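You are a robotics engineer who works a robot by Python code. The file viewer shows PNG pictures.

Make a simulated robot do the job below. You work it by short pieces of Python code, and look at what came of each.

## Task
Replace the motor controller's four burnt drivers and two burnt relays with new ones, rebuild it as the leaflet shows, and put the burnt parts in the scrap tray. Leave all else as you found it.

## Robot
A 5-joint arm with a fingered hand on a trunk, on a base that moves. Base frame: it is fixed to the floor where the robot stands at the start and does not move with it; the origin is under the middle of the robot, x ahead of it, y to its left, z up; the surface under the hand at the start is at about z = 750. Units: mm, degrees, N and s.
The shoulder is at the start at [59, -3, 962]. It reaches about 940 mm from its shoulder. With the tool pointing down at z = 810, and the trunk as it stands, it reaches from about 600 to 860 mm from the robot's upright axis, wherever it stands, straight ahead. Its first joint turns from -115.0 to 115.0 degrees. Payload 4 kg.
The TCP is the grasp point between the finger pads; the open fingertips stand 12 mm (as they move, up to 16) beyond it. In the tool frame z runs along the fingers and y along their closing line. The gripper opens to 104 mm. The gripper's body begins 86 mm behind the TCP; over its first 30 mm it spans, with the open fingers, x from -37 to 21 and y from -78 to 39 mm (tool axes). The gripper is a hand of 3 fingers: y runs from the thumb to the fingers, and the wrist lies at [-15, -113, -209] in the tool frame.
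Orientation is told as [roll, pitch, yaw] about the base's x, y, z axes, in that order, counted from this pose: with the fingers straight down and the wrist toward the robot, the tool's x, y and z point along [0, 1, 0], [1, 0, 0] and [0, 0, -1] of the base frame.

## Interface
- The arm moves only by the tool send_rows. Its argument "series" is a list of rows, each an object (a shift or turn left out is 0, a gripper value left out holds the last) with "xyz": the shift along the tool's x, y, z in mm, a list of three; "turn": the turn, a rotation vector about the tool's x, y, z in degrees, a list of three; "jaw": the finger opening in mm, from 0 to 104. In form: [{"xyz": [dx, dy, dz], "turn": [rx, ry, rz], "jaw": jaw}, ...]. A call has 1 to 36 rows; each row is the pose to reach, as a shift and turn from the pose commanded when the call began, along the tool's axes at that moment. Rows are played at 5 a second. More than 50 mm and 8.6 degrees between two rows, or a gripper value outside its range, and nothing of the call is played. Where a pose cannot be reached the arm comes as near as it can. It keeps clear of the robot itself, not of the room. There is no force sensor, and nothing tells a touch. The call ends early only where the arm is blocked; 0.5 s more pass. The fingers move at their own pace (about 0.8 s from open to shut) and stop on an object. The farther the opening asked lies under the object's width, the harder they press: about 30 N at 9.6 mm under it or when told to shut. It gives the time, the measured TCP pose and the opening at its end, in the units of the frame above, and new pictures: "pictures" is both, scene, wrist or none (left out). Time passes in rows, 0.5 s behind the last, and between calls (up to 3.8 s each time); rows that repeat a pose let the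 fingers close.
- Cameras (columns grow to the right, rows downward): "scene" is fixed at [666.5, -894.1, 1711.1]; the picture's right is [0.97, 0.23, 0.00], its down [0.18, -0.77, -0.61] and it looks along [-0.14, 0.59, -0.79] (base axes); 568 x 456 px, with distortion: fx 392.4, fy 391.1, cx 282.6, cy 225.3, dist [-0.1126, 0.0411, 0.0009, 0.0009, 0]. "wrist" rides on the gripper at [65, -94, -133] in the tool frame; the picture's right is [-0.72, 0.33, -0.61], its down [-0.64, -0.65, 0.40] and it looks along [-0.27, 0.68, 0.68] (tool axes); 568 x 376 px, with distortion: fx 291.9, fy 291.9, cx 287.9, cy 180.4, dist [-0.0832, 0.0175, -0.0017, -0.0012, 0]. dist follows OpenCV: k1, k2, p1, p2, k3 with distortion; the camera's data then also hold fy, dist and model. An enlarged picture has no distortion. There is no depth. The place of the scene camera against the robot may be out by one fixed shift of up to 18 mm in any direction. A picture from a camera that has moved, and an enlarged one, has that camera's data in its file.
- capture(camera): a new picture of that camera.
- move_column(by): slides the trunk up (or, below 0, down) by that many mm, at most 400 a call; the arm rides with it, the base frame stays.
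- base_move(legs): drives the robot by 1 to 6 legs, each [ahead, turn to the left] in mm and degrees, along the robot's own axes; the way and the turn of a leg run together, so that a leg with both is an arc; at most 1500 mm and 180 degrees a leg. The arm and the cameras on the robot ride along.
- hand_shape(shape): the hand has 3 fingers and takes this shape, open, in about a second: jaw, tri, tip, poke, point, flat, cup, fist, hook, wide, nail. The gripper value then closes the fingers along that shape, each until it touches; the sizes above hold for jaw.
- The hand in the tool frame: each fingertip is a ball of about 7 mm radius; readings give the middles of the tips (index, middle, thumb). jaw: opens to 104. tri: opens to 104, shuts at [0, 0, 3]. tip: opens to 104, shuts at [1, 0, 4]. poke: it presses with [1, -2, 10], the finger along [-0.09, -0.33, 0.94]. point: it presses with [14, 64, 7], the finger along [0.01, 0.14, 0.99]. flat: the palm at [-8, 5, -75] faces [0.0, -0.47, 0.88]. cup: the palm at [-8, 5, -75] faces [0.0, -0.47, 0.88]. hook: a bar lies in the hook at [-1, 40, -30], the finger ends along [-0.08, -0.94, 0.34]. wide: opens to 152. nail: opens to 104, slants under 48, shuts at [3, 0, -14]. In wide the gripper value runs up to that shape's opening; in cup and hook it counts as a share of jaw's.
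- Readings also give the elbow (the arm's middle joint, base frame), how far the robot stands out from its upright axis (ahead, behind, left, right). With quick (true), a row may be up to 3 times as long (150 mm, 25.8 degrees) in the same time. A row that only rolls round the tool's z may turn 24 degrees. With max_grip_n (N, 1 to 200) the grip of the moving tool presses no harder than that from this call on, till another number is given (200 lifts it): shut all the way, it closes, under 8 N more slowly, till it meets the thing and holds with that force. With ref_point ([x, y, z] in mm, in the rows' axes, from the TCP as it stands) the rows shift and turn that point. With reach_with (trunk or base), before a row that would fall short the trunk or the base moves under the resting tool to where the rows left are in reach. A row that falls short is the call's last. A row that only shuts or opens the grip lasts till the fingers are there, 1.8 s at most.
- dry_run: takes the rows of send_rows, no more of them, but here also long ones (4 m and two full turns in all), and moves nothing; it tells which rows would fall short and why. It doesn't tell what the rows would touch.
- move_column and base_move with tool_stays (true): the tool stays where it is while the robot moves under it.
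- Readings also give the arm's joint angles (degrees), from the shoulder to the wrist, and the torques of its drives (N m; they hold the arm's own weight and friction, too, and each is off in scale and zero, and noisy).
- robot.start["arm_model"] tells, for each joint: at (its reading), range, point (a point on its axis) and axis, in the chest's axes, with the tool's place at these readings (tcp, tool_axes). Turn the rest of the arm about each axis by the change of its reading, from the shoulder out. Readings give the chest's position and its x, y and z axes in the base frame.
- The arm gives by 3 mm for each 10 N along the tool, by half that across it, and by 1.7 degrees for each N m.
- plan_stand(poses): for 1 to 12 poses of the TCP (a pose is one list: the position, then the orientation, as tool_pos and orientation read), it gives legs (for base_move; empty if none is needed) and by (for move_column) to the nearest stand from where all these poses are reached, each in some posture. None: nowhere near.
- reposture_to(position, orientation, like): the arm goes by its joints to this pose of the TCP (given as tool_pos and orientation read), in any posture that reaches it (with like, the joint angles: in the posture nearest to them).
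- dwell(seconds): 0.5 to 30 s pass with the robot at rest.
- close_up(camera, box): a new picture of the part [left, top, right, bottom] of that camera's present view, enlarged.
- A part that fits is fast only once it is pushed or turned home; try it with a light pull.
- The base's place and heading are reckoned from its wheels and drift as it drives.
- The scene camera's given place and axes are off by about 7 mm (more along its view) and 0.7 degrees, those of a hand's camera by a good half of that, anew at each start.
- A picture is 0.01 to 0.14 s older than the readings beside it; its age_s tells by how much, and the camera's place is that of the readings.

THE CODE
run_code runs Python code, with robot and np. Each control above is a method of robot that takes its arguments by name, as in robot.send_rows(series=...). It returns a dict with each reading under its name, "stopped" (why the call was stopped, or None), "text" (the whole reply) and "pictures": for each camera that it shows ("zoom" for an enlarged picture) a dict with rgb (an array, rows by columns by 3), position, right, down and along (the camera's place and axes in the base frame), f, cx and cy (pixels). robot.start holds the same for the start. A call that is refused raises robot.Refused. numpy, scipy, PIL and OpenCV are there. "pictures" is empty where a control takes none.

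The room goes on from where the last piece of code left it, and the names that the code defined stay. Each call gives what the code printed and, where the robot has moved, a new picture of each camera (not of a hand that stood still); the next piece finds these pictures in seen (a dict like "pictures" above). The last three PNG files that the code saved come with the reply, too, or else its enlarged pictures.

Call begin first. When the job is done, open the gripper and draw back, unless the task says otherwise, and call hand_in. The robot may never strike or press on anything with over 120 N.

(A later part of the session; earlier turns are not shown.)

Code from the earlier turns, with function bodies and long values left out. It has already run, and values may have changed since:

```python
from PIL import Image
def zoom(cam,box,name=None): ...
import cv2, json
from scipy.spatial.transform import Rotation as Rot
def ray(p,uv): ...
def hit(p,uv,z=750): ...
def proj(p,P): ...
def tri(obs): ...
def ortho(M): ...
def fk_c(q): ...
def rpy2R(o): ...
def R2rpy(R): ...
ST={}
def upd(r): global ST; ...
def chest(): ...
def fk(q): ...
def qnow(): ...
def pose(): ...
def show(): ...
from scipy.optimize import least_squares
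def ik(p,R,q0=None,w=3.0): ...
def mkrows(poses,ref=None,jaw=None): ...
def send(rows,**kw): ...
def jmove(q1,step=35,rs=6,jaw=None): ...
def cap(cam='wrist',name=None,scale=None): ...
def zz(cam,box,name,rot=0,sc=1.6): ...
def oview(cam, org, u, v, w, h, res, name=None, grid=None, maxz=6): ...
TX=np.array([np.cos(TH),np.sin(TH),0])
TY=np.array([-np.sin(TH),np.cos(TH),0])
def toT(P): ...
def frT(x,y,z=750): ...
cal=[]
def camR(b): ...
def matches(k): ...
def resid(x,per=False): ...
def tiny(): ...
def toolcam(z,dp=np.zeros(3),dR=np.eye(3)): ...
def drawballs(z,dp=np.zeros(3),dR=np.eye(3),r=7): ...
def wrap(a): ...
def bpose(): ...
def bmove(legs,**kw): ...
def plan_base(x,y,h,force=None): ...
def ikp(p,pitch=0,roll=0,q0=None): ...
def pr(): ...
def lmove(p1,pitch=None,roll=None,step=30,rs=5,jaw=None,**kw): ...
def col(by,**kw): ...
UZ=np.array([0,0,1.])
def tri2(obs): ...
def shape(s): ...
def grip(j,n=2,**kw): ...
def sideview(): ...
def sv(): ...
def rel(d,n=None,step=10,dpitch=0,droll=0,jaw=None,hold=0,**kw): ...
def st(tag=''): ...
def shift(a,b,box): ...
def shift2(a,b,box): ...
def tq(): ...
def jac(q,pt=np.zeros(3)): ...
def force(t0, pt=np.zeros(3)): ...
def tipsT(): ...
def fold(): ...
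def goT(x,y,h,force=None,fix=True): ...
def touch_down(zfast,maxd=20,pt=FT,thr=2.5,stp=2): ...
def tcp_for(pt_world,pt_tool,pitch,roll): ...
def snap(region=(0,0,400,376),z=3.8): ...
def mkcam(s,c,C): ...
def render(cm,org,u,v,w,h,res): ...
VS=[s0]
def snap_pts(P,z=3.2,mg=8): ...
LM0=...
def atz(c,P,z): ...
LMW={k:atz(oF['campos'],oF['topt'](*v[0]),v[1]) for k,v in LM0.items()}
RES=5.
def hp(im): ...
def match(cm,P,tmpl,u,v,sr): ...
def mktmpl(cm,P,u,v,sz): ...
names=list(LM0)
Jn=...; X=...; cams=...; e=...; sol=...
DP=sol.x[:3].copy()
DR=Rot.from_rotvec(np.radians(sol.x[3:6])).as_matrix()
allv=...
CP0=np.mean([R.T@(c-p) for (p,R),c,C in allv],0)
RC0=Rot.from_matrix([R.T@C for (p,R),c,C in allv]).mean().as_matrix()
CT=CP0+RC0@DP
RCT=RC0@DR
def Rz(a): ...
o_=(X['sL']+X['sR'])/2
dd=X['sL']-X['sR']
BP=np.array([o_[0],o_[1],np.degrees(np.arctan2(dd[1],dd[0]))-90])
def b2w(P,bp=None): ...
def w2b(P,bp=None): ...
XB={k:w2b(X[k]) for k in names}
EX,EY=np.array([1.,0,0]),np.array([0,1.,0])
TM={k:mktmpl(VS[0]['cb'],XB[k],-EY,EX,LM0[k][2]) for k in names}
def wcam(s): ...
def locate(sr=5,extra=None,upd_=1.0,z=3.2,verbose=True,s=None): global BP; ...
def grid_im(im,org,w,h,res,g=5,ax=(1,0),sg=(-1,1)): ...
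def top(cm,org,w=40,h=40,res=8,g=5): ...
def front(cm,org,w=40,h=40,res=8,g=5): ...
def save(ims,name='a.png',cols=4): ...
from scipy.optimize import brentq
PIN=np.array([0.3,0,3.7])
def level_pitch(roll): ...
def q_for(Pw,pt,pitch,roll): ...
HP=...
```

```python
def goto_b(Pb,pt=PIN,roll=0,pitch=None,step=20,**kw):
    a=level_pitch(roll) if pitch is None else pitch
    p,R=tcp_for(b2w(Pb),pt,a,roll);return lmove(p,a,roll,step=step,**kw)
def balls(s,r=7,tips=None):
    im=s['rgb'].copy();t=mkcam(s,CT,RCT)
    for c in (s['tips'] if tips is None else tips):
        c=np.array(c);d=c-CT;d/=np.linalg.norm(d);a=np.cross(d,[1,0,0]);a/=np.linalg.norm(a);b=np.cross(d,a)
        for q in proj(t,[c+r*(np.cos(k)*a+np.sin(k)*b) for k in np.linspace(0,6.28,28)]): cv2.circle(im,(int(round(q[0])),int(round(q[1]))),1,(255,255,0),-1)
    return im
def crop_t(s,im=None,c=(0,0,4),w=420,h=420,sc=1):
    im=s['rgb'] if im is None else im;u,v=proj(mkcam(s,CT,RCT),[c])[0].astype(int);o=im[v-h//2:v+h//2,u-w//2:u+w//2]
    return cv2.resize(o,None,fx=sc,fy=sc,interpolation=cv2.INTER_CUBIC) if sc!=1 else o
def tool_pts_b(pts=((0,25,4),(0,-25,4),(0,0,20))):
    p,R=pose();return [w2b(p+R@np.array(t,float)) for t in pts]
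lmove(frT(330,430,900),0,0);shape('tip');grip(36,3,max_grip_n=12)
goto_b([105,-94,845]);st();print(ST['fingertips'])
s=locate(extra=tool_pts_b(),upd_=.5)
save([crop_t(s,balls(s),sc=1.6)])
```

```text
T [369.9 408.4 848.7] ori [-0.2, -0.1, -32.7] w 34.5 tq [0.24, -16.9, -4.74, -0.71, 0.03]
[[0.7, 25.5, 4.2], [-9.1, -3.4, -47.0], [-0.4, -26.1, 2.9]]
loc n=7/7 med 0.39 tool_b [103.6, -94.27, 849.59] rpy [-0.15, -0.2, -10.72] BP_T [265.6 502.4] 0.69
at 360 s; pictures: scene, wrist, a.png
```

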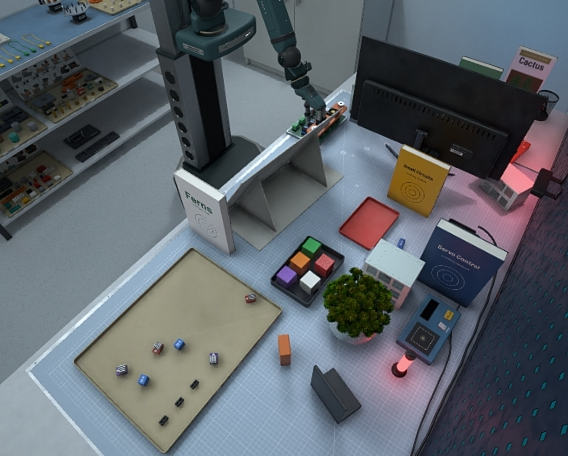

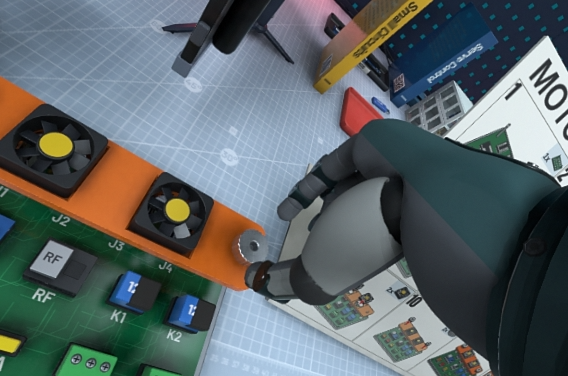

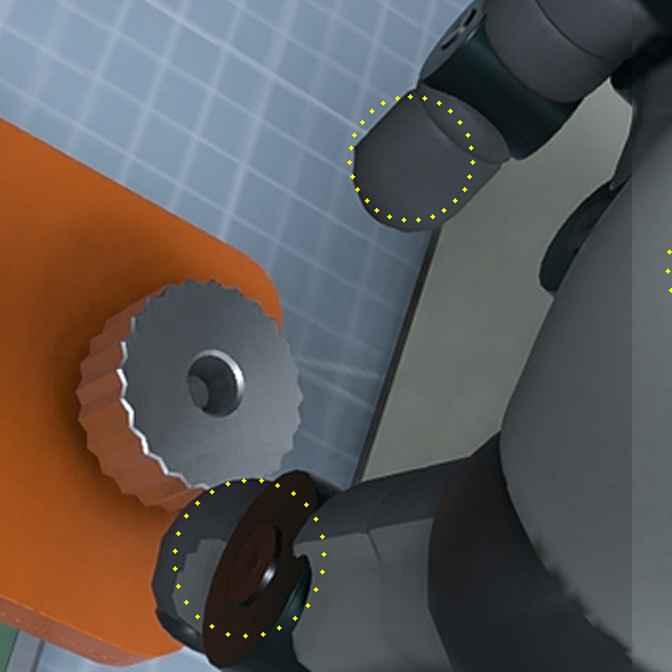

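```python
def pin_b(s,pt=PIN): return s['tool'][0]+s['tool'][1]@pt
def relb(d,**kw): return rel(Rz(BP[2])@np.array(d,float),**kw)
def servo(Pb,pt=PIN,tol=.4,n=3,extra=None,**kw):
    for i in range(n):
        s=locate(extra=extra,upd_=.3,verbose=False);e=np.array(Pb,float)-pin_b(s,pt)
        if np.linalg.norm(e)<tol or np.linalg.norm(e)>12:break
        relb(e,hold=1,**kw)
    print('servo',i,'err',np.round(e,2).tolist(),'rpy',np.round(R2rpy(s['tool'][1]),2).tolist());return s
relb(np.array([105,-94,817.5])-pin_b(s),step=6,hold=1);st()
s=servo([105,-94,817.5],extra=tool_pts_b())
t0=tq();grip(18,6,max_grip_n=10);st();print(ST['fingertips'],force(t0))
s2=locate(extra=tool_pts_b(),upd_=0)
save([crop_t(s),crop_t(s2)])
```

```text
T [372.5 409.4 820. ] ori [-0.2, -0.2, -32.7] w 34.5 tq [0.69, -17.66, -4.23, -0.66, 0.0]
servo 2 err [0.43, -0.59, -0.39] rpy [-0.13, -0.3, -10.73]
 T [372.4 410.  821.2] ori [-0.2, -0.2, -32.7] w 21.3 tq [0.41, -17.21, -4.59, -0.64, 0.01]
[[0.4, 16.0, 4.5], [-8.3, -2.5, -56.3], [-0.3, -18.3, 2.9]] [0.2 0.2 0.1]
loc n=6/6 med 0.61 tool_b [105.27, -94.45, 821.0] rpy [-0.2, -0.27, -10.77] BP_T [265.7 501.9] 0.73
at 365 s; pictures: scene, wrist, a.png
```

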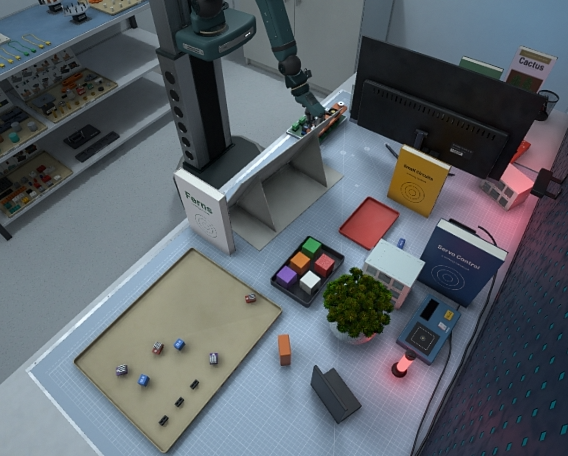

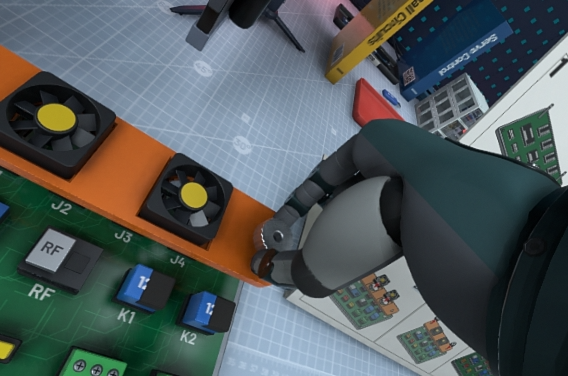

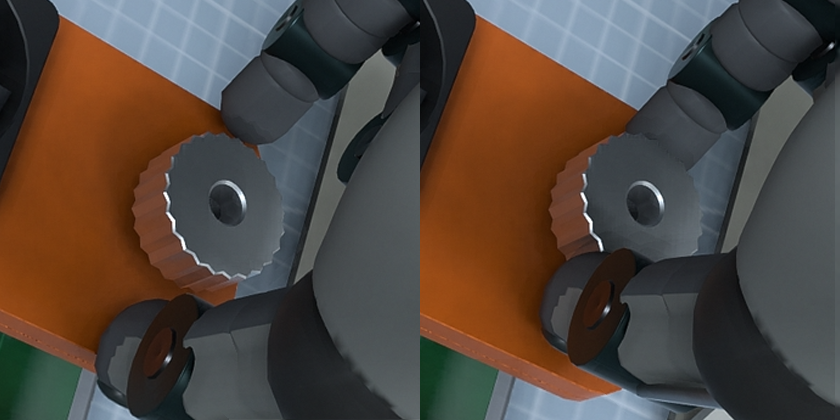

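```python
def twist_rows(r0,r1,Pw,q0,dz=0,stp=7,pt=PIN):
    n=int(np.ceil(abs(r1-r0)/stp));ps=[]
    for k in range(1,n+1):
        rl=r0+(r1-r0)*k/n;ps.append(fk(q_for(Pw+UZ*dz*k/n,pt,level_pitch(rl),rl)))
    return ps
def twist(r1,dz=0,jaw=None,pt=PIN,**kw):
    q0=qnow();pf,Rf=fk(q0);Pw=pf+Rf@pt
    # reference: the ideal level pose at the present roll
    ref=fk(q_for(Pw,pt,level_pitch(q0[4]),q0[4]))
    return send(mkrows(twist_rows(q0[4],r1,Pw,q0,dz,pt=pt),ref=ref,jaw=jaw),**kw)
ims=[top(s2['cb'],[105,-94,822],36,36)]
for rl in (-6,-12,-24):
    twist(rl);st();s2=locate(extra=tool_pts_b(),upd_=0);print(pin_b(s2),force(t0));ims.append(top(s2['cb'],[105,-94,822],36,36))
save(ims)
```

```text
T [372.4 409.9 821.2] ori [-3.5, -0.5, -27.9] w 21.3 tq [0.11, -17.51, -4.33, -0.58, 0.0]
loc n=7/7 med 0.72 tool_b [105.39, -94.5, 820.81] rpy [-3.43, -0.35, -6.09] BP_T [265.7 501.9] 0.73
[105.4 -94.4 817.1] [-0.6  0.7  1.1]
 T [372.4 410.  821.7] ori [-7.2, 0.0, -22.7] w 20.6 tq [-0.58, -18.01, -4.62, -0.77, 0.0]
loc n=8/8 med 1.22 tool_b [105.14, -94.57, 821.31] rpy [-7.25, -0.13, -0.74] BP_T [265.7 501.9] 0.73
[105.1 -94.7 817.6] [0.  1.6 1.7]
 T [373.7 409.4 820.2] ori [-15.4, -0.2, -12.0] w 18.4 tq [-1.78, -16.8, -3.69, -0.41, 0.14]
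loc n=9/9 med 1.81 tool_b [105.52, -94.86, 821.38] rpy [-15.3, -0.17, 9.98] BP_T [265.7 501.9] 0.73
[105.7 -95.5 817.7] [-0.4  4.1 -0. ]
at 368 s; pictures: scene, wrist, a.png
```

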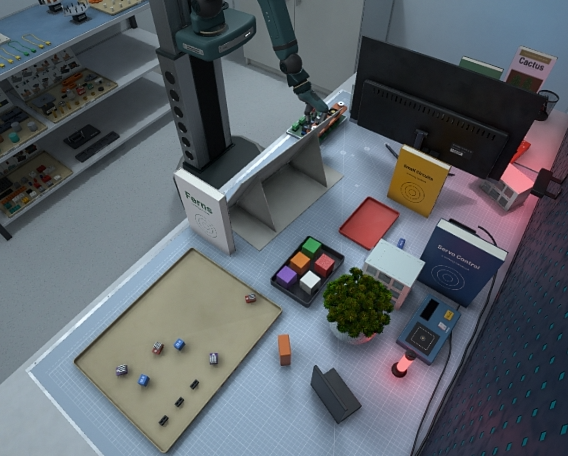

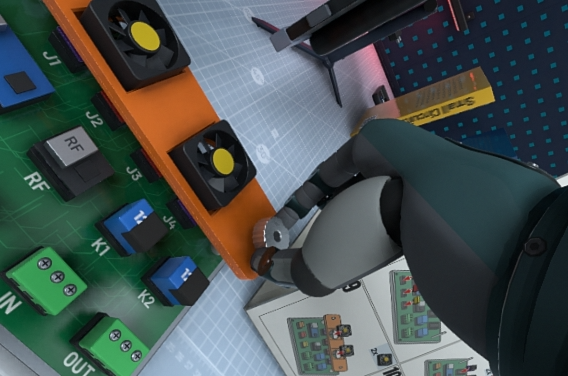

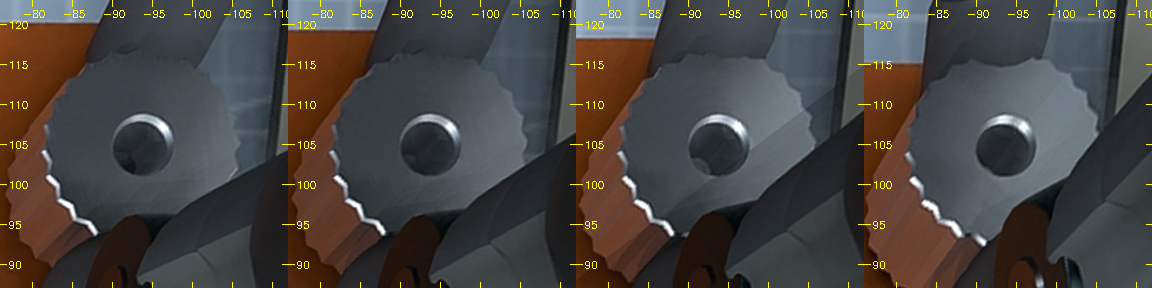

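```python
print(ST['fingertips'],[np.round(s2['tool'][0]+s2['tool'][1]@np.array(t),1).tolist() for t in ST['fingertips']])
def polar(cm,c,r0=8,r1=15,a0=0,a1=360):
    a,r=np.meshgrid(np.radians(np.arange(a0,a1,.4)),np.arange(r0,r1,.08));P=np.stack([c[0]+r*np.cos(a),c[1]+r*np.sin(a),0*a+c[2]],-1)
    uv=proj(cm,P.reshape(-1,3)).astype('f4');im=cv2.remap(cm['rgb'],uv[:,0].reshape(a.shape),uv[:,1].reshape(a.shape),cv2.INTER_CUBIC)
    for g in range(a0,a1,15): cv2.line(im,(int((g-a0)/.4),0),(int((g-a0)/.4),10),(255,255,0),1)
    return im
save([polar(s['cb'],[105,-94,822]),polar(s2['cb'],[105,-94,822])],'b.png',cols=1)
save([crop_t(s2,balls(s2),sc=1.4),zoom('scene',[300,90,360,140])['rgb']])
```

```text
[[0.2, 14.6, 3.9], [-9.1, -1.8, -58.7], [0.9, -16.9, 3.7]] [[120.1, -93.1, 817.6], [102.4, -88.6, 880.4], [88.9, -97.9, 817.5]]
at 368 s; pictures: b.png, a.png
```

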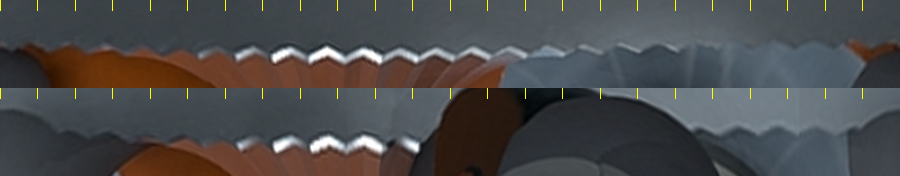

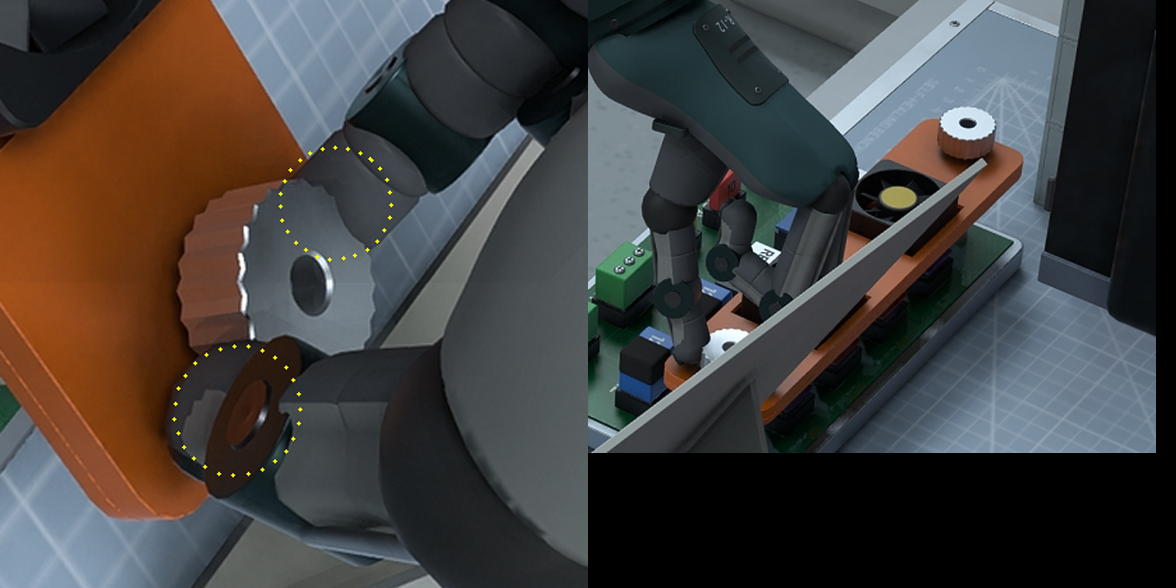

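```python
grip(5,6,max_grip_n=20);st();print(ST['fingertips'],force(t0))
P_=[polar(s['cb'],[105,-94,822])]
for rl in (-24,-30,-36,-42):
    if rl!=-24: twist(rl)
    st();s2=locate(extra=tool_pts_b(),upd_=0);print(ST['fingertips'],pin_b(s2),force(t0));P_.append(polar(s2['cb'],[105,-94,822]))
save(P_,'b.png',cols=1)
save([crop_t(s2,balls(s2),sc=1.4)])
```

```text
T [372.6 409.8 821. ] ori [-15.4, -0.1, -11.9] w 17.2 tq [-1.63, -16.95, -3.99, -0.47, 0.22]
[[-0.5, 14.4, 3.9], [-8.7, -2.0, -57.8], [0.3, -16.0, 3.3]] [-0.1  4.3  0.1]
 T [372.6 409.8 821. ] ori [-15.4, -0.1, -11.9] w 17.2 tq [-1.63, -16.95, -3.99, -0.47, 0.22]
loc n=7/10 med 1.03 tool_b [105.68, -93.48, 821.44] rpy [-15.49, 0.06, 10.04] BP_T [265.7 501.9] 0.73
[[-0.5, 14.4, 3.9], [-8.7, -2.0, -57.8], [0.3, -16.0, 3.3]] [105.8 -94.2 817.8] [-0.1  4.3  0.1]
 T [372.2 409.5 821.1] ori [-19.0, -0.4, -7.7] w 16.9 tq [-1.82, -16.56, -3.09, -0.18, 0.16]
loc n=8/8 med 1.08 tool_b [105.38, -93.82, 821.45] rpy [-19.03, -0.07, 14.27] BP_T [265.7 501.9] 0.73
[[0.1, 15.3, 3.5], [-8.7, -2.0, -57.8], [1.1, -15.1, 3.0]] [105.6 -94.7 817.9] [-1.8  4.5  0.3]
 T [371.6 409.5 821.2] ori [-23.9, -0.3, -2.3] w 16.8 tq [-0.43, -15.87, -2.95, -0.31, 0.14]
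loc n=8/8 med 1.03 tool_b [105.17, -94.26, 821.62] rpy [-23.95, -0.12, 19.56] BP_T [265.7 501.9] 0.73
[[0.1, 15.3, 3.5], [-8.7, -2.0, -57.8], [3.2, -15.0, 2.5]] [105.6 -95.4 818.1] [-0.5  2.2 -1.6]
 T [371.4 409.8 821.3] ori [-28.4, -0.1, 2.3] w 16.2 tq [-1.24, -14.76, -1.4, 0.22, 0.15]
loc n=8/8 med 0.82 tool_b [104.86, -93.66, 822.64] rpy [-28.41, -0.08, 24.1] BP_T [265.7 501.9] 0.73
[[3.9, 12.8, 3.9], [-8.7, -2.0, -57.8], [2.5, -13.1, 2.4]] [105.5 -95.  819.2] [-2.9  3.6 -2. ]
at 371 s; pictures: scene, wrist, b.png, a.png
```

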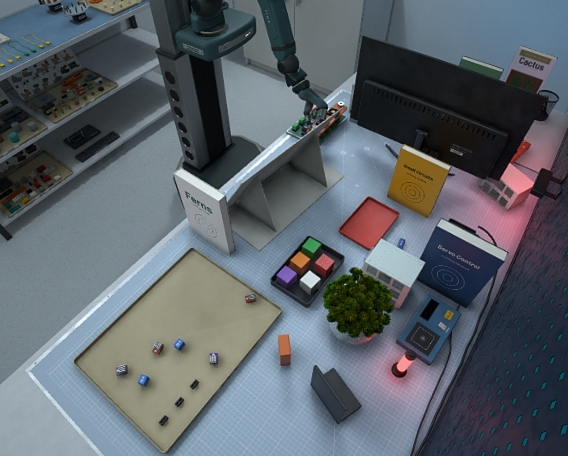

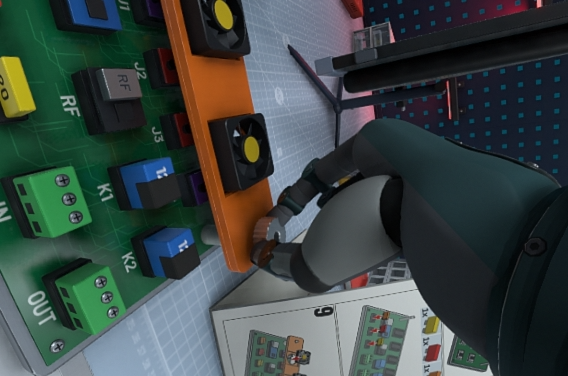

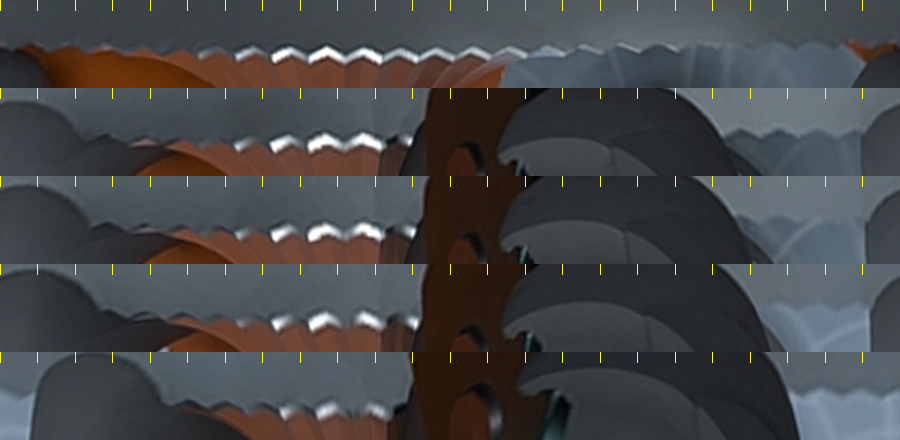

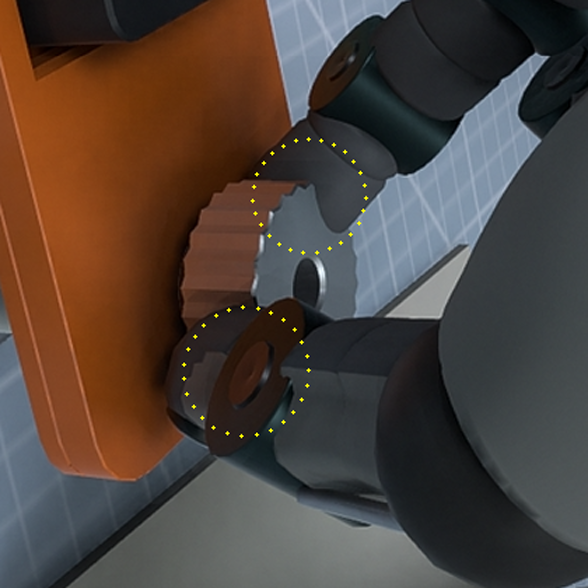

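```python
grip(38,4);st();twist(0);st()
s=servo([105,-94,816.5],extra=tool_pts_b(),tol=.6)
P_=[P_[0],polar(s['cb'],[105,-94,822])];t0=tq()
for f_ in (3,6,10,15,20):
    grip(0,5,max_grip_n=f_);w1=ST['gripper_width'];upd(robot.dwell(seconds=1.5));print(f_,w1,ST['gripper_width'],ST['fingertips'],ST['tool_pos'][2],force(t0))
s2=locate(extra=tool_pts_b(),upd_=0);P_.append(polar(s2['cb'],[105,-94,822]))
save(P_,'b.png',cols=1)
save([crop_t(s2,balls(s2),sc=1.4)])
```

```text
T [371.8 411.8 821.6] ori [-28.3, 0.0, 2.3] w 37.1 tq [0.58, -16.95, -3.95, -0.7, 0.03]
 T [373.8 408.5 819.6] ori [-0.1, -0.2, -32.8] w 37.0 tq [0.89, -17.37, -4.09, -0.72, -0.02]
servo 2 err [-0.92, -0.6, 0.54] rpy [-0.8, 0.01, -11.77]
3 23.3 23.3 [[-0.2, 17.3, 4.7], [-7.6, -3.4, -53.9], [0.5, -18.2, 3.3]] 820.6 [ 0.5  0.2 -0.3]
6 22.4 22.4 [[0.2, 17.2, 4.0], [-7.9, -2.2, -58.8], [0.0, -17.9, 1.5]] 820.5 [ 0.4  1.1 -0.4]
10 20.8 20.8 [[0.2, 17.2, 4.0], [-7.9, -2.2, -58.8], [-0.1, -16.6, 2.8]] 820.5 [ 0.2  1.7 -0.4]
15 19.9 19.9 [[0.2, 17.2, 4.0], [-7.9, -2.2, -58.8], [-0.1, -16.6, 2.8]] 820.6 [ 0.5  2.3 -0. ]
20 17.4 21.0 [[8.2, 15.1, 4.5], [-7.9, -2.2, -58.8], [2.0, -17.1, 3.3]] 820.2 [ 2.   6.9 -1. ]
loc n=4/6 med 1.41 tool_b [104.66, -95.65, 820.86] rpy [-0.19, -0.17, -11.76] BP_T [267.8 498.5] 1.02
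at 390 s; pictures: scene, wrist, b.png, a.png
```

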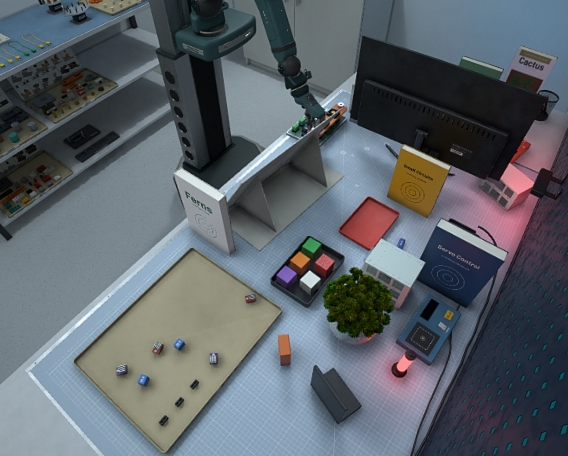

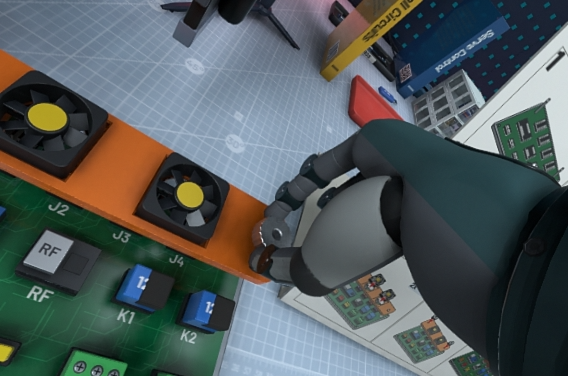

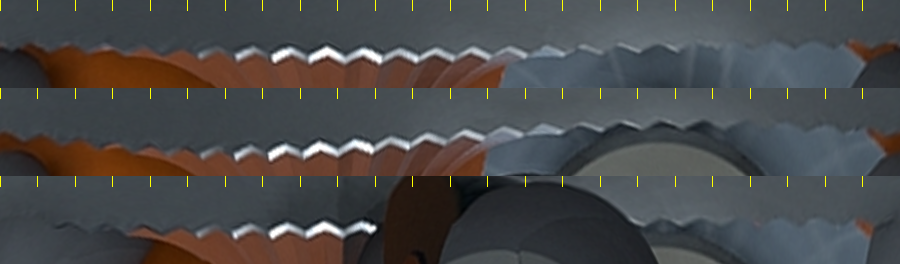

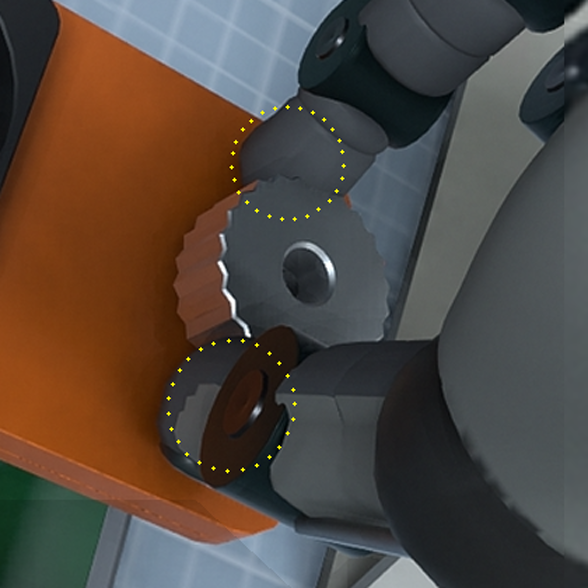

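```python
grip(40,4);rel([0,0,50]);st()
for k in ('hL','hR'): XB.pop(k,None)
def locate(sr=4,extra=None,upd_=.3,z=3.2,verbose=True,s=None,tight=True):
    global BP
    if s is None:
        pts=[b2w(XB[k]) for k in XB]+([b2w(e) for e in extra] if extra is not None else [])
        s=snap_pts(np.array(pts),z=z,mg=14)
    cw=s['c0']+s['C0']@DP;Cw=s['C0']@DR;c=w2b(cw);C=Rz(BP[2]).T@Cw;c_,C_=c.copy(),C.copy()
    sg=np.array([1.2,1.2,1,.08,.08,.12]) if tight else np.array([30,30,2,.2,.2,3])
    for it,r in enumerate((sr,2)):
        cm=mkcam(s,c,C);O=[];nm=[]
        for k in XB:
            xy,sc=match(cm,XB[k],TM[k],-EY,EX,r)
            if sc>(.7 if it==0 else .82):O.append((*XB[k],*xy));nm.append(k)
        O=np.array(O)
        if len(O)<2: print('locate: too few',len(O));e=np.zeros(1)+9;upd_=0;break
        def f(x,w):
            d=(O[:,:3]-c_-x[:3])@(Rot.from_rotvec(np.radians(x[3:])).as_matrix()@C_)
            return np.r_[((d[:,:2]/d[:,2:]-O[:,3:])/w).ravel(),x/sg]
        def loss(zz):
            rho=np.stack([np.log1p(zz),1/(1+zz),-1/(1+zz)**2]);rho[0,-6:]=zz[-6:];rho[1,-6:]=1;rho[2,-6:]=0;return rho
        x=np.zeros(6)
        for w in (1e-2,2e-3,4e-4): x=least_squares(f,x,args=(w,),loss=loss).x
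        c=c_+x[:3];C=Rot.from_rotvec(np.radians(x[3:])).as_matrix()@C_;e=np.linalg.norm(f(x,4e-4)[:-6].reshape(-1,2),axis=1)
    s['cb']=mkcam(s,c,C);Rb=C@RCT.T;pb=c-Rb@CT;s['tool']=(pb,Rb);s['e']=dict(zip(nm,np.round(e,1)))
    M=Cw@C.T;yaw=np.degrees(np.arctan2(M[1,0]-M[0,1],M[0,0]+M[1,1]))
    if (e<3).sum()<5: upd_=0
    yaw=BP[2]+upd_*wrap(yaw-BP[2]);mid=np.array([60,0,780.]);midw=cw+M@(mid-c)
    midw=b2w(mid)+upd_*(midw-b2w(mid));t=midw-Rz(yaw)@mid;BP=np.array([t[0],t[1],yaw])
    if verbose: print('loc n=%d/%d med %.2f'%((e<3).sum(),len(e),np.median(e)),'tool_b',np.round(pb,2).tolist(),'rpy',np.round(R2rpy(Rb),2).tolist(),'BP_T',toT([BP[0],BP[1],0])[:2],'%.2f'%(BP[2]+22.7))
    return s
lmove(frT(300,440,880),15,0);shape('tri');grip(38,3)
s=locate(sr=8,upd_=1,tight=False);print(s['e'])
lmove(frT(290,450,870),10,0);s=locate(upd_=.5,tight=False);print(ST['fingertips'])
save([top(s['cb'],[50,-50,764.3],130,130,6)])
```

```text
T [375.8 404.  869.5] ori [-0.1, -0.3, -33.3] w 40.1 tq [0.26, -16.77, -5.19, -0.55, 0.08]
loc n=15/15 med 0.26 tool_b [29.75, -57.35, 880.62] rpy [0.19, 15.2, -9.62] BP_T [269.3 496.9] 1.09
{'5A': np.float64(0.6), '10A': np.float64(0.3), '20A': np.float64(0.3), 'IN': np.float64(0.5), 'OUT': np.float64(0.2), 'CPU': np.float64(0.3), 'RF': np.float64(0.2), 'K1': np.float64(0.2), 'K2': np.float64(0.1), 'sL': np.float64(0.5), 'sR': np.float64(0.2), 'cCPU': np.float64(0.7), 'cRF': np.float64(0.3), 'chip': np.float64(0.4), 'tIN': np.float64(0.2)}
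loc n=15/15 med 0.42 tool_b [19.78, -48.17, 871.19] rpy [-0.16, 9.53, -8.09] BP_T [269. 497.] 1.06
[[7.8, 26.5, 4.5], [-8.6, 26.2, 3.3], [-0.2, -26.6, 2.9]]
at 400 s; pictures: scene, wrist, a.png
```

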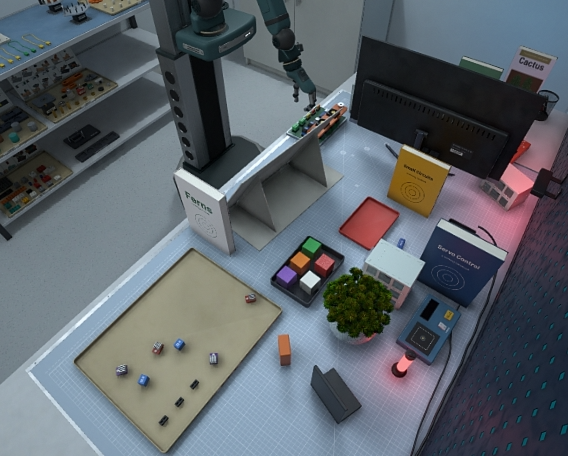

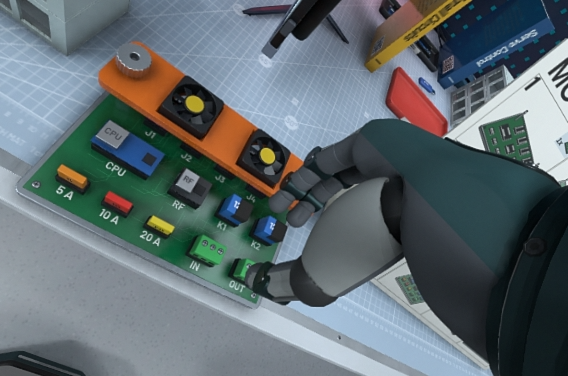

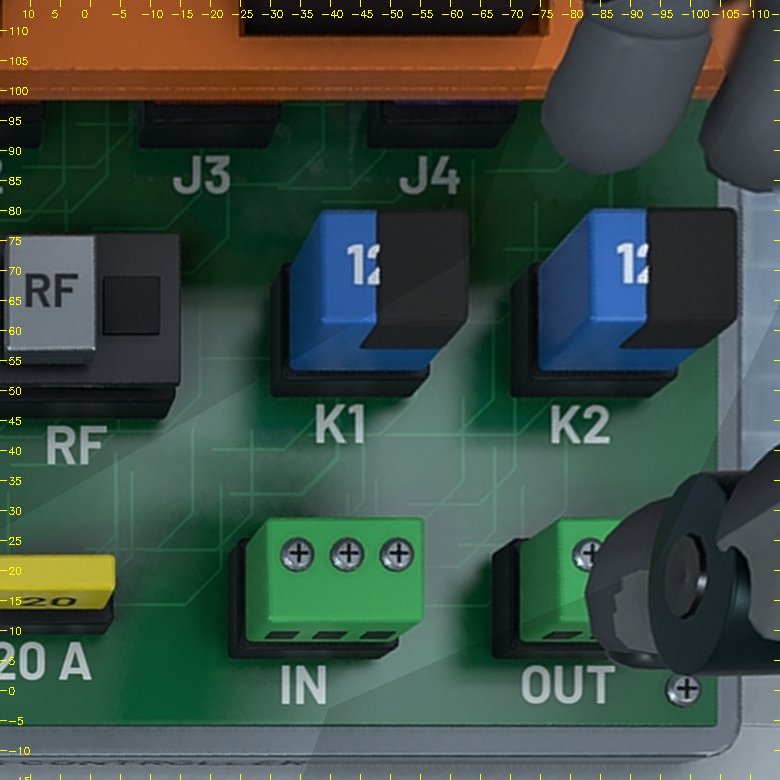

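```python
print(ST['robot x, y, heading'],toT([*bpose()[:2],0]),bpose()[2]+22.7)
for k,y in dict(J1=57.5,J2=19.5,J3=-18.5,J4=-56.5).items():
    XB[k]=np.array([86,y,764.35]);TM[k]=mktmpl(s['cb'],XB[k],-EY,EX,(12,8))
TRI=np.array([0,1.0,3.6])
goto_b([105,-94,850],TRI,roll=12)
goto_b([105,-94,816.5],TRI,roll=12,step=8)
s=servo([105,-94,816.5],TRI,extra=tool_pts_b(),tol=.6);print(s['e'])
P_=[P_[0],polar(s['cb'],[105,-94,822])];t0=tq()
for f_ in (8,15,22):
    grip(0,5,max_grip_n=f_);print(f_,ST['gripper_width'],ST['fingertips'],ST['tool_pos'][2],force(t0))
s2=locate(extra=tool_pts_b(),upd_=0);P_.append(polar(s2['cb'],[105,-94,822]))
save([crop_t(s2,balls(s2),sc=1.4)])
```

```text
[-39.3, 553.3, -22.5] [-249.8  495.3    0. ] 0.1999999999999993
servo 1 err [-0.23, 0.21, -0.3] rpy [7.46, -0.11, -22.24]
{'RF': np.float64(0.3), 'K1': np.float64(0.4), 'K2': np.float64(0.6), 'cRF': np.float64(0.6), 'J2': np.float64(0.8), 'J3': np.float64(0.6), 'J4': np.float64(1.0)}
8 6.5 [[10.7, 10.8, 4.2], [-10.4, 11.9, 4.7], [0.6, -13.0, 2.5]] 820.7 [ 2.8 -2.1 -8. ]
15 7.2 [[11.3, 8.9, 3.5], [-10.4, 11.9, 4.7], [-0.6, -11.2, 3.0]] 820.9 [ 0.2 -5.1 -2.1]
22 4.2 [[10.2, 11.0, 5.2], [-10.4, 9.2, 1.7], [1.5, -10.4, 3.9]] 820.7 [ 6.9  1.5 -5.2]
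loc n=7/7 med 0.37 tool_b [101.7, -93.42, 820.62] rpy [7.57, 0.09, -22.18] BP_T [269.2 496.9] 1.07
at 408 s; pictures: scene, wrist, a.png
```

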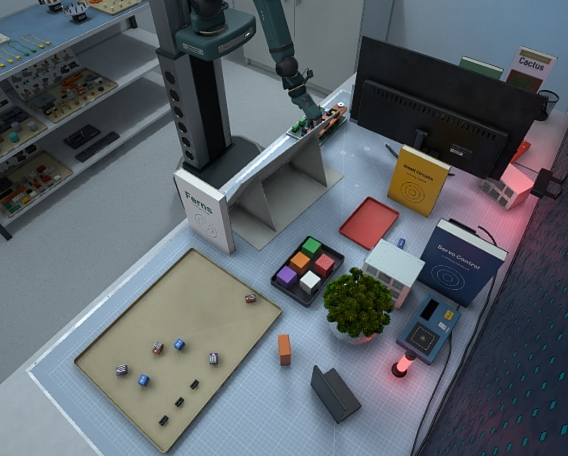

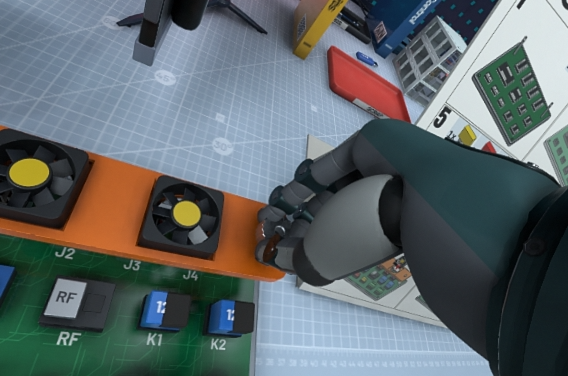

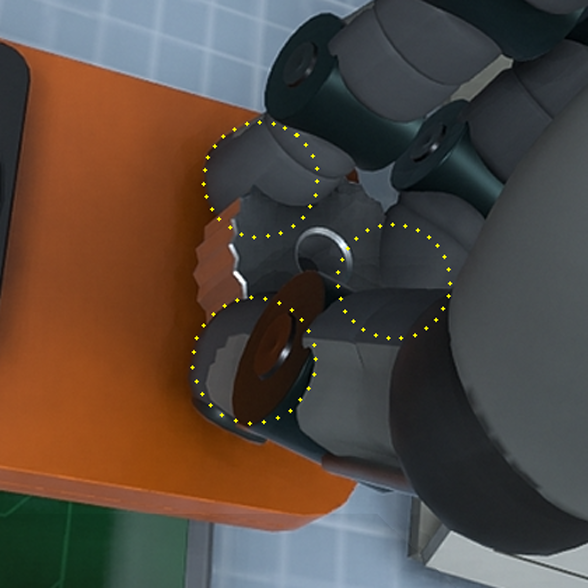

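```python
P_=[P_[0],polar(s2['cb'],[105,-94,822])]
def wrench(t0,pt=np.zeros(3)):
    q=qnow();J=np.zeros((4,5));J[:3]=jac(q,pt)
    for i in range(5):
        d=np.zeros(5);d[i]=.01;J[3,i]=Rot.from_matrix(fk(q+d)[1]@fk(q-d)[1].T).as_rotvec()[2]/np.radians(.02)
    W=np.array([1/.3,1/.35,1/.3,1/.07,1/.035]);F=np.linalg.lstsq(J.T*W[:,None],(tq()-t0)*W,rcond=None)[0];return np.r_[toT(F[:3]),F[3]*1000]
for rl in (6,0,-6,-12):
    twist(rl,pt=TRI);s2=locate(extra=tool_pts_b(),upd_=0,verbose=False);print(rl,ST['gripper_width'],ST['fingertips'],pin_b(s2,TRI),wrench(t0,TRI));P_.append(polar(s2['cb'],[105,-94,822]))
save(P_,'b.png',cols=1)
save([crop_t(s2,balls(s2),sc=1.4)])
```

```text
6 3.6 [[13.1, 10.2, 4.9], [-8.7, 6.5, 1.8], [2.1, -10.0, 2.8]] [102.6 -95.2 817.2] [ 7.5  7.4 -2.1 36.1]
0 3.3 [[11.9, 11.2, 5.0], [-8.7, 6.5, 1.8], [2.5, -9.5, 2.9]] [102.2 -95.1 818.1] [  7.7  10.5  -4.7 134.2]
-6 2.3 [[12.5, 9.0, 4.6], [-10.3, 9.0, 4.2], [1.1, -10.1, 3.0]] [102.4 -93.8 818.4] [ 5.3  3.  -2.  84.5]
-12 2.1 [[13.3, 7.7, 5.2], [-9.0, 11.0, 4.8], [-3.0, -9.9, 2.0]] [102.7 -94.  818.9] [  6.6   3.   -7.5 100.4]
at 411 s; pictures: scene, wrist, b.png, a.png
```

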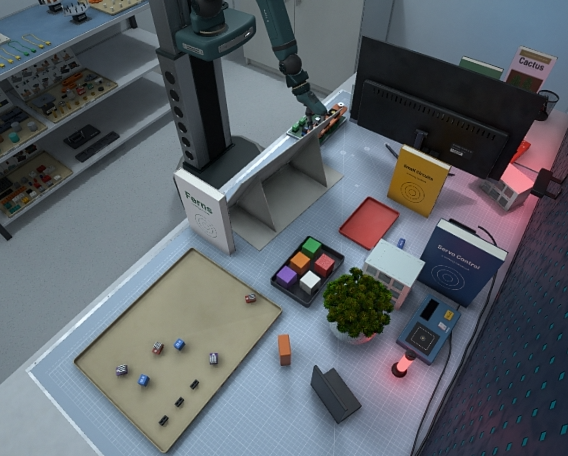

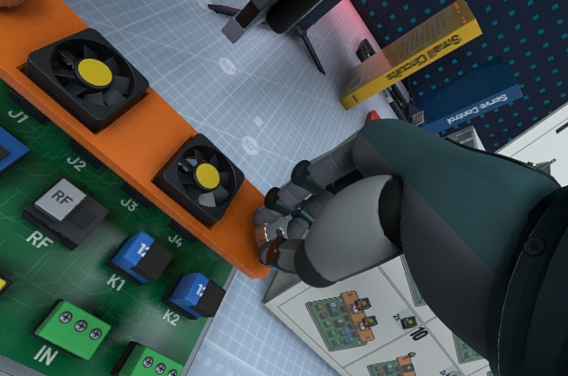

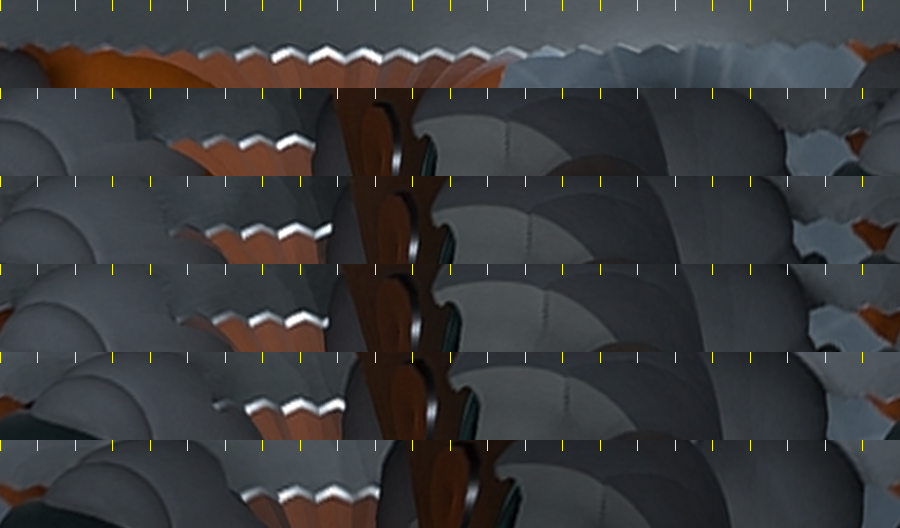

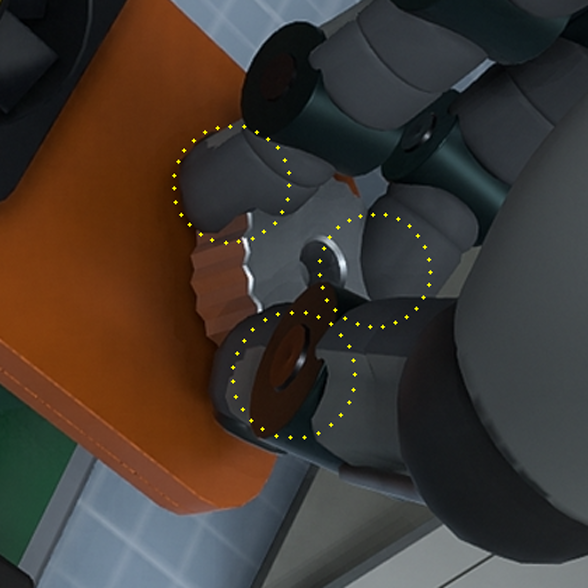

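```python
grip(40,4,max_grip_n=20);st();twist(0,pt=TRI)
s=servo([105,-94,816.2],TRI,extra=tool_pts_b(),tol=.6)
def nutview(s,y,z=815): 
    c=s['cb']['position'];d=np.array([105,y,z])-c;d[2]=0;d/=np.linalg.norm(d);u=np.array([d[1],-d[0],0]);o=np.array([105,y,z])-d*12
    return grid_im(render(s['cb'],o,u,UZ,30,30,9),np.array([0,0,z]),30,30,9,2,ax=(1,2))
P_=[P_[0],polar(s['cb'],[105,-94,822])];N_=[nutview(s,-94)]
twist(24,pt=TRI);t0=tq()
q0=qnow();pf,Rf=fk(q0);Pw=pf+Rf@TRI;ref=fk(q_for(Pw,TRI,level_pitch(q0[4]),q0[4]))
rows=[{'jaw':14.}]*3+mkrows(twist_rows(q0[4],-24,Pw,q0,0,pt=TRI),ref=ref)
send(rows,max_grip_n=25);print(ST['gripper_width'],ST['fingertips'],wrench(t0,TRI))
grip(40,3);twist(0,pt=TRI);s2=locate(extra=tool_pts_b(),upd_=0)
P_.append(polar(s2['cb'],[105,-94,822]));N_.append(nutview(s2,-94))
save(P_,'b.png',cols=1);save(N_)
```

```text
T [375.7 405.9 818.3] ori [-7.7, -0.1, -22.5] w 40.5 tq [1.04, -16.45, -3.91, -0.36, -0.03]
servo 0 err [0.1, -0.05, 0.12] rpy [0.19, -0.08, -12.0]
17.1 [[9.4, 14.1, 4.2], [-8.8, 14.4, 3.7], [0.0, -16.7, 3.3]] [-3.1 -0.2 -5.1 79.8]
loc n=7/7 med 0.32 tool_b [103.85, -94.01, 819.85] rpy [0.1, 0.04, -11.8] BP_T [269.5 497. ] 1.11
at 421 s; pictures: scene, wrist, b.png, a.png
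```

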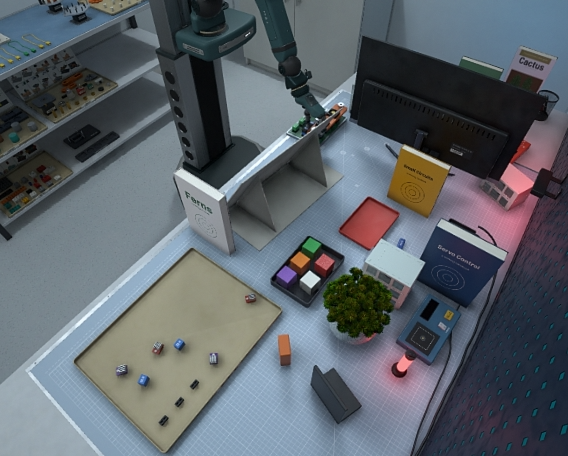

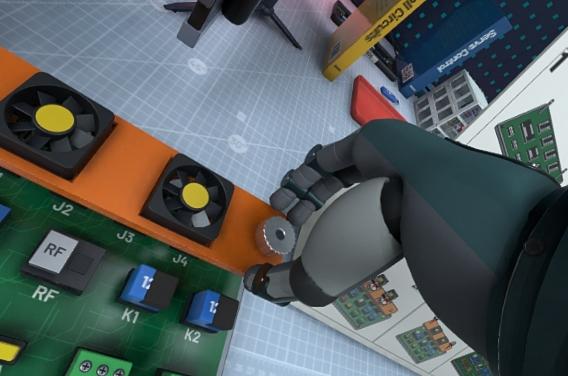

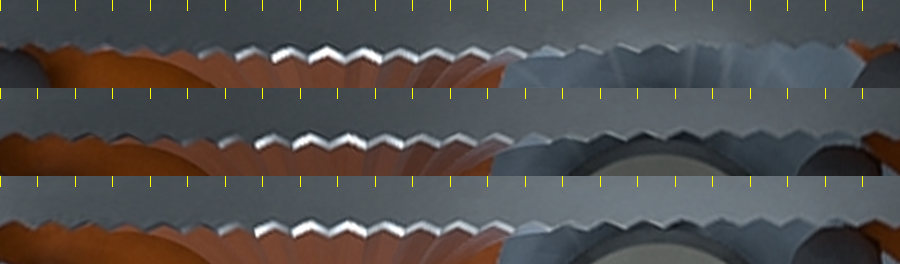

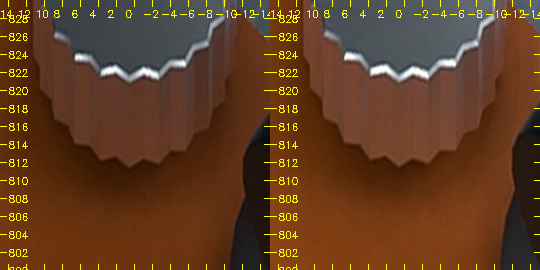

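```python
def stroke(r0,r1,jaw=0,gn=40,pt=TRI,opn=40,dz=0,wait=3,stp=7):
    if abs(qnow()[4]-r0)>1: twist(r0,pt=pt)
    t0=tq();q0=qnow();pf,Rf=fk(q0);Pw=pf+Rf@pt;ref=fk(q_for(Pw,pt,level_pitch(r0),r0))
    rows=[{'jaw':float(jaw)}]*wait+mkrows(twist_rows(r0,r1,Pw,q0,dz,pt=pt,stp=stp),ref=ref)
    send(rows,max_grip_n=gn);print('  stroke w',ST['gripper_width'],ST['fingertips'],wrench(t0,pt),'z',ST['tool_pos'][2])
    if opn: grip(opn,2)
P_=P_[-1:];N_=N_[-1:]
for i in range(2):
    stroke(24,-24,wait=1);twist(0,pt=TRI);s=servo([105,-94,816.2],TRI,extra=tool_pts_b(),tol=.8)
    P_.append(polar(s['cb'],[105,-94,822]));N_.append(nutview(s,-94))
save(P_,'b.png',cols=1);save(N_)
```

```text
!! stopped in row 8: the arm was blocked; the commanded pose is now the measured one time: 424.6
tool_pos: [501.5, 237.6, 817.7]
orientation: [-10.7, 0.0, -17.9]
gripper_width: 7.2
shape: tri
fingertips: [[6.6, -5.8, -2.3], [-9.0, 18.2, 2.8], [1.2, 18.1, -9.9]]
joint angles: [9.3, 43.5, 0.0, 111.2, 0.0, -12.9, -17.3]
joint torques: [6.74, -15.3, -1.82, -0.8, -0.03, 0.58, -0.32]
elbow: [240.1, 392.2, 1330.8]
joints allow a turn about the tool's z of: [0.0, 0.0]
trunk travel left (down, up): [-624.0, 366.0]
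robot x, y, heading: [-39.1, 553.2, -22.4]
stands out: [674.0, 286.0, 326.0, 326.0]
chest position: [-32.8, 550.1, 1109.8]
chest axes: [[0.9257, -0.3782, -0.0014], [0.3782, 0
  stroke w 7.2 [[6.6, -5.8, -2.3], [-9.0, 18.2, 2.8], [1.2, 18.1, -9.9]] [  -8.    -9.5    0.8 -185.2] z 817.7
locate: too few 0
locate: too few 0
locate: too few 0
servo 2 err [0.2, 1.26, -0.33] rpy [-0.03, -0.21, -11.64]
  stroke w 11.8 [[7.5, 5.8, 0.1], [-8.4, 17.5, 3.2], [6.0, -2.9, -0.1]] [-1.  -3.1  5.6 75. ] z 820.5
locate: too few 0
locate: too few 0
locate: too few 0
servo 2 err [0.47, 3.06, 0.47] rpy [-0.19, 0.02, -11.71]
at 441 s; pictures: scene, wrist, b.png, a.png
```

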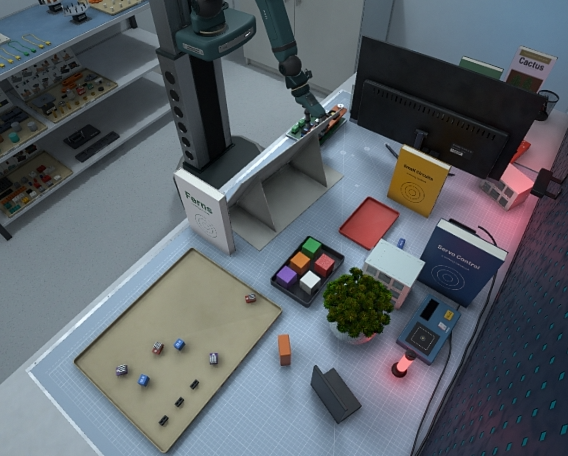

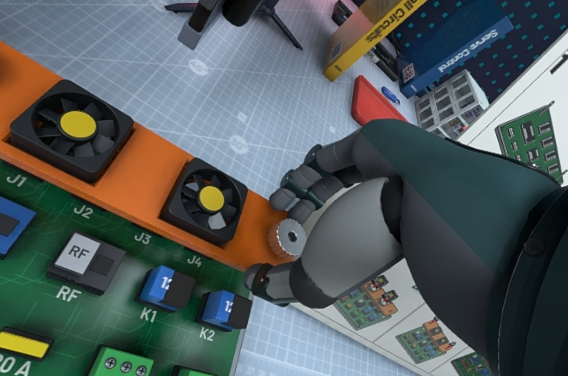

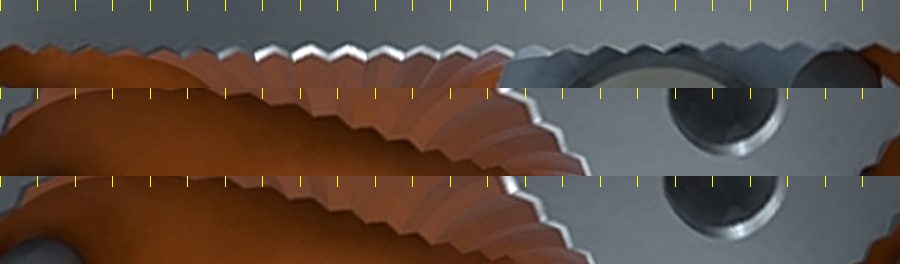

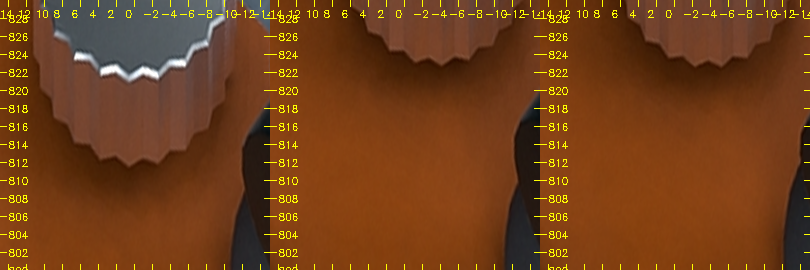

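```python
rel([0,0,55]);lmove(frT(300,430,890),15,0)
s=locate(sr=22,upd_=1,tight=False)
oF=oview('wrist',frT(350,470,761),-TY,TX,340,240,2.6,'a.png',grid=20)
save([polar(s['cb'],[105,-94,822])],'b.png')
```

```text
loc n=20/20 med 0.21 tool_b [24.37, -59.28, 890.14] rpy [-0.05, 14.8, -10.5] BP_T [272.4 487.8] 1.24
at 443 s; pictures: scene, wrist, a.png, b.png
```

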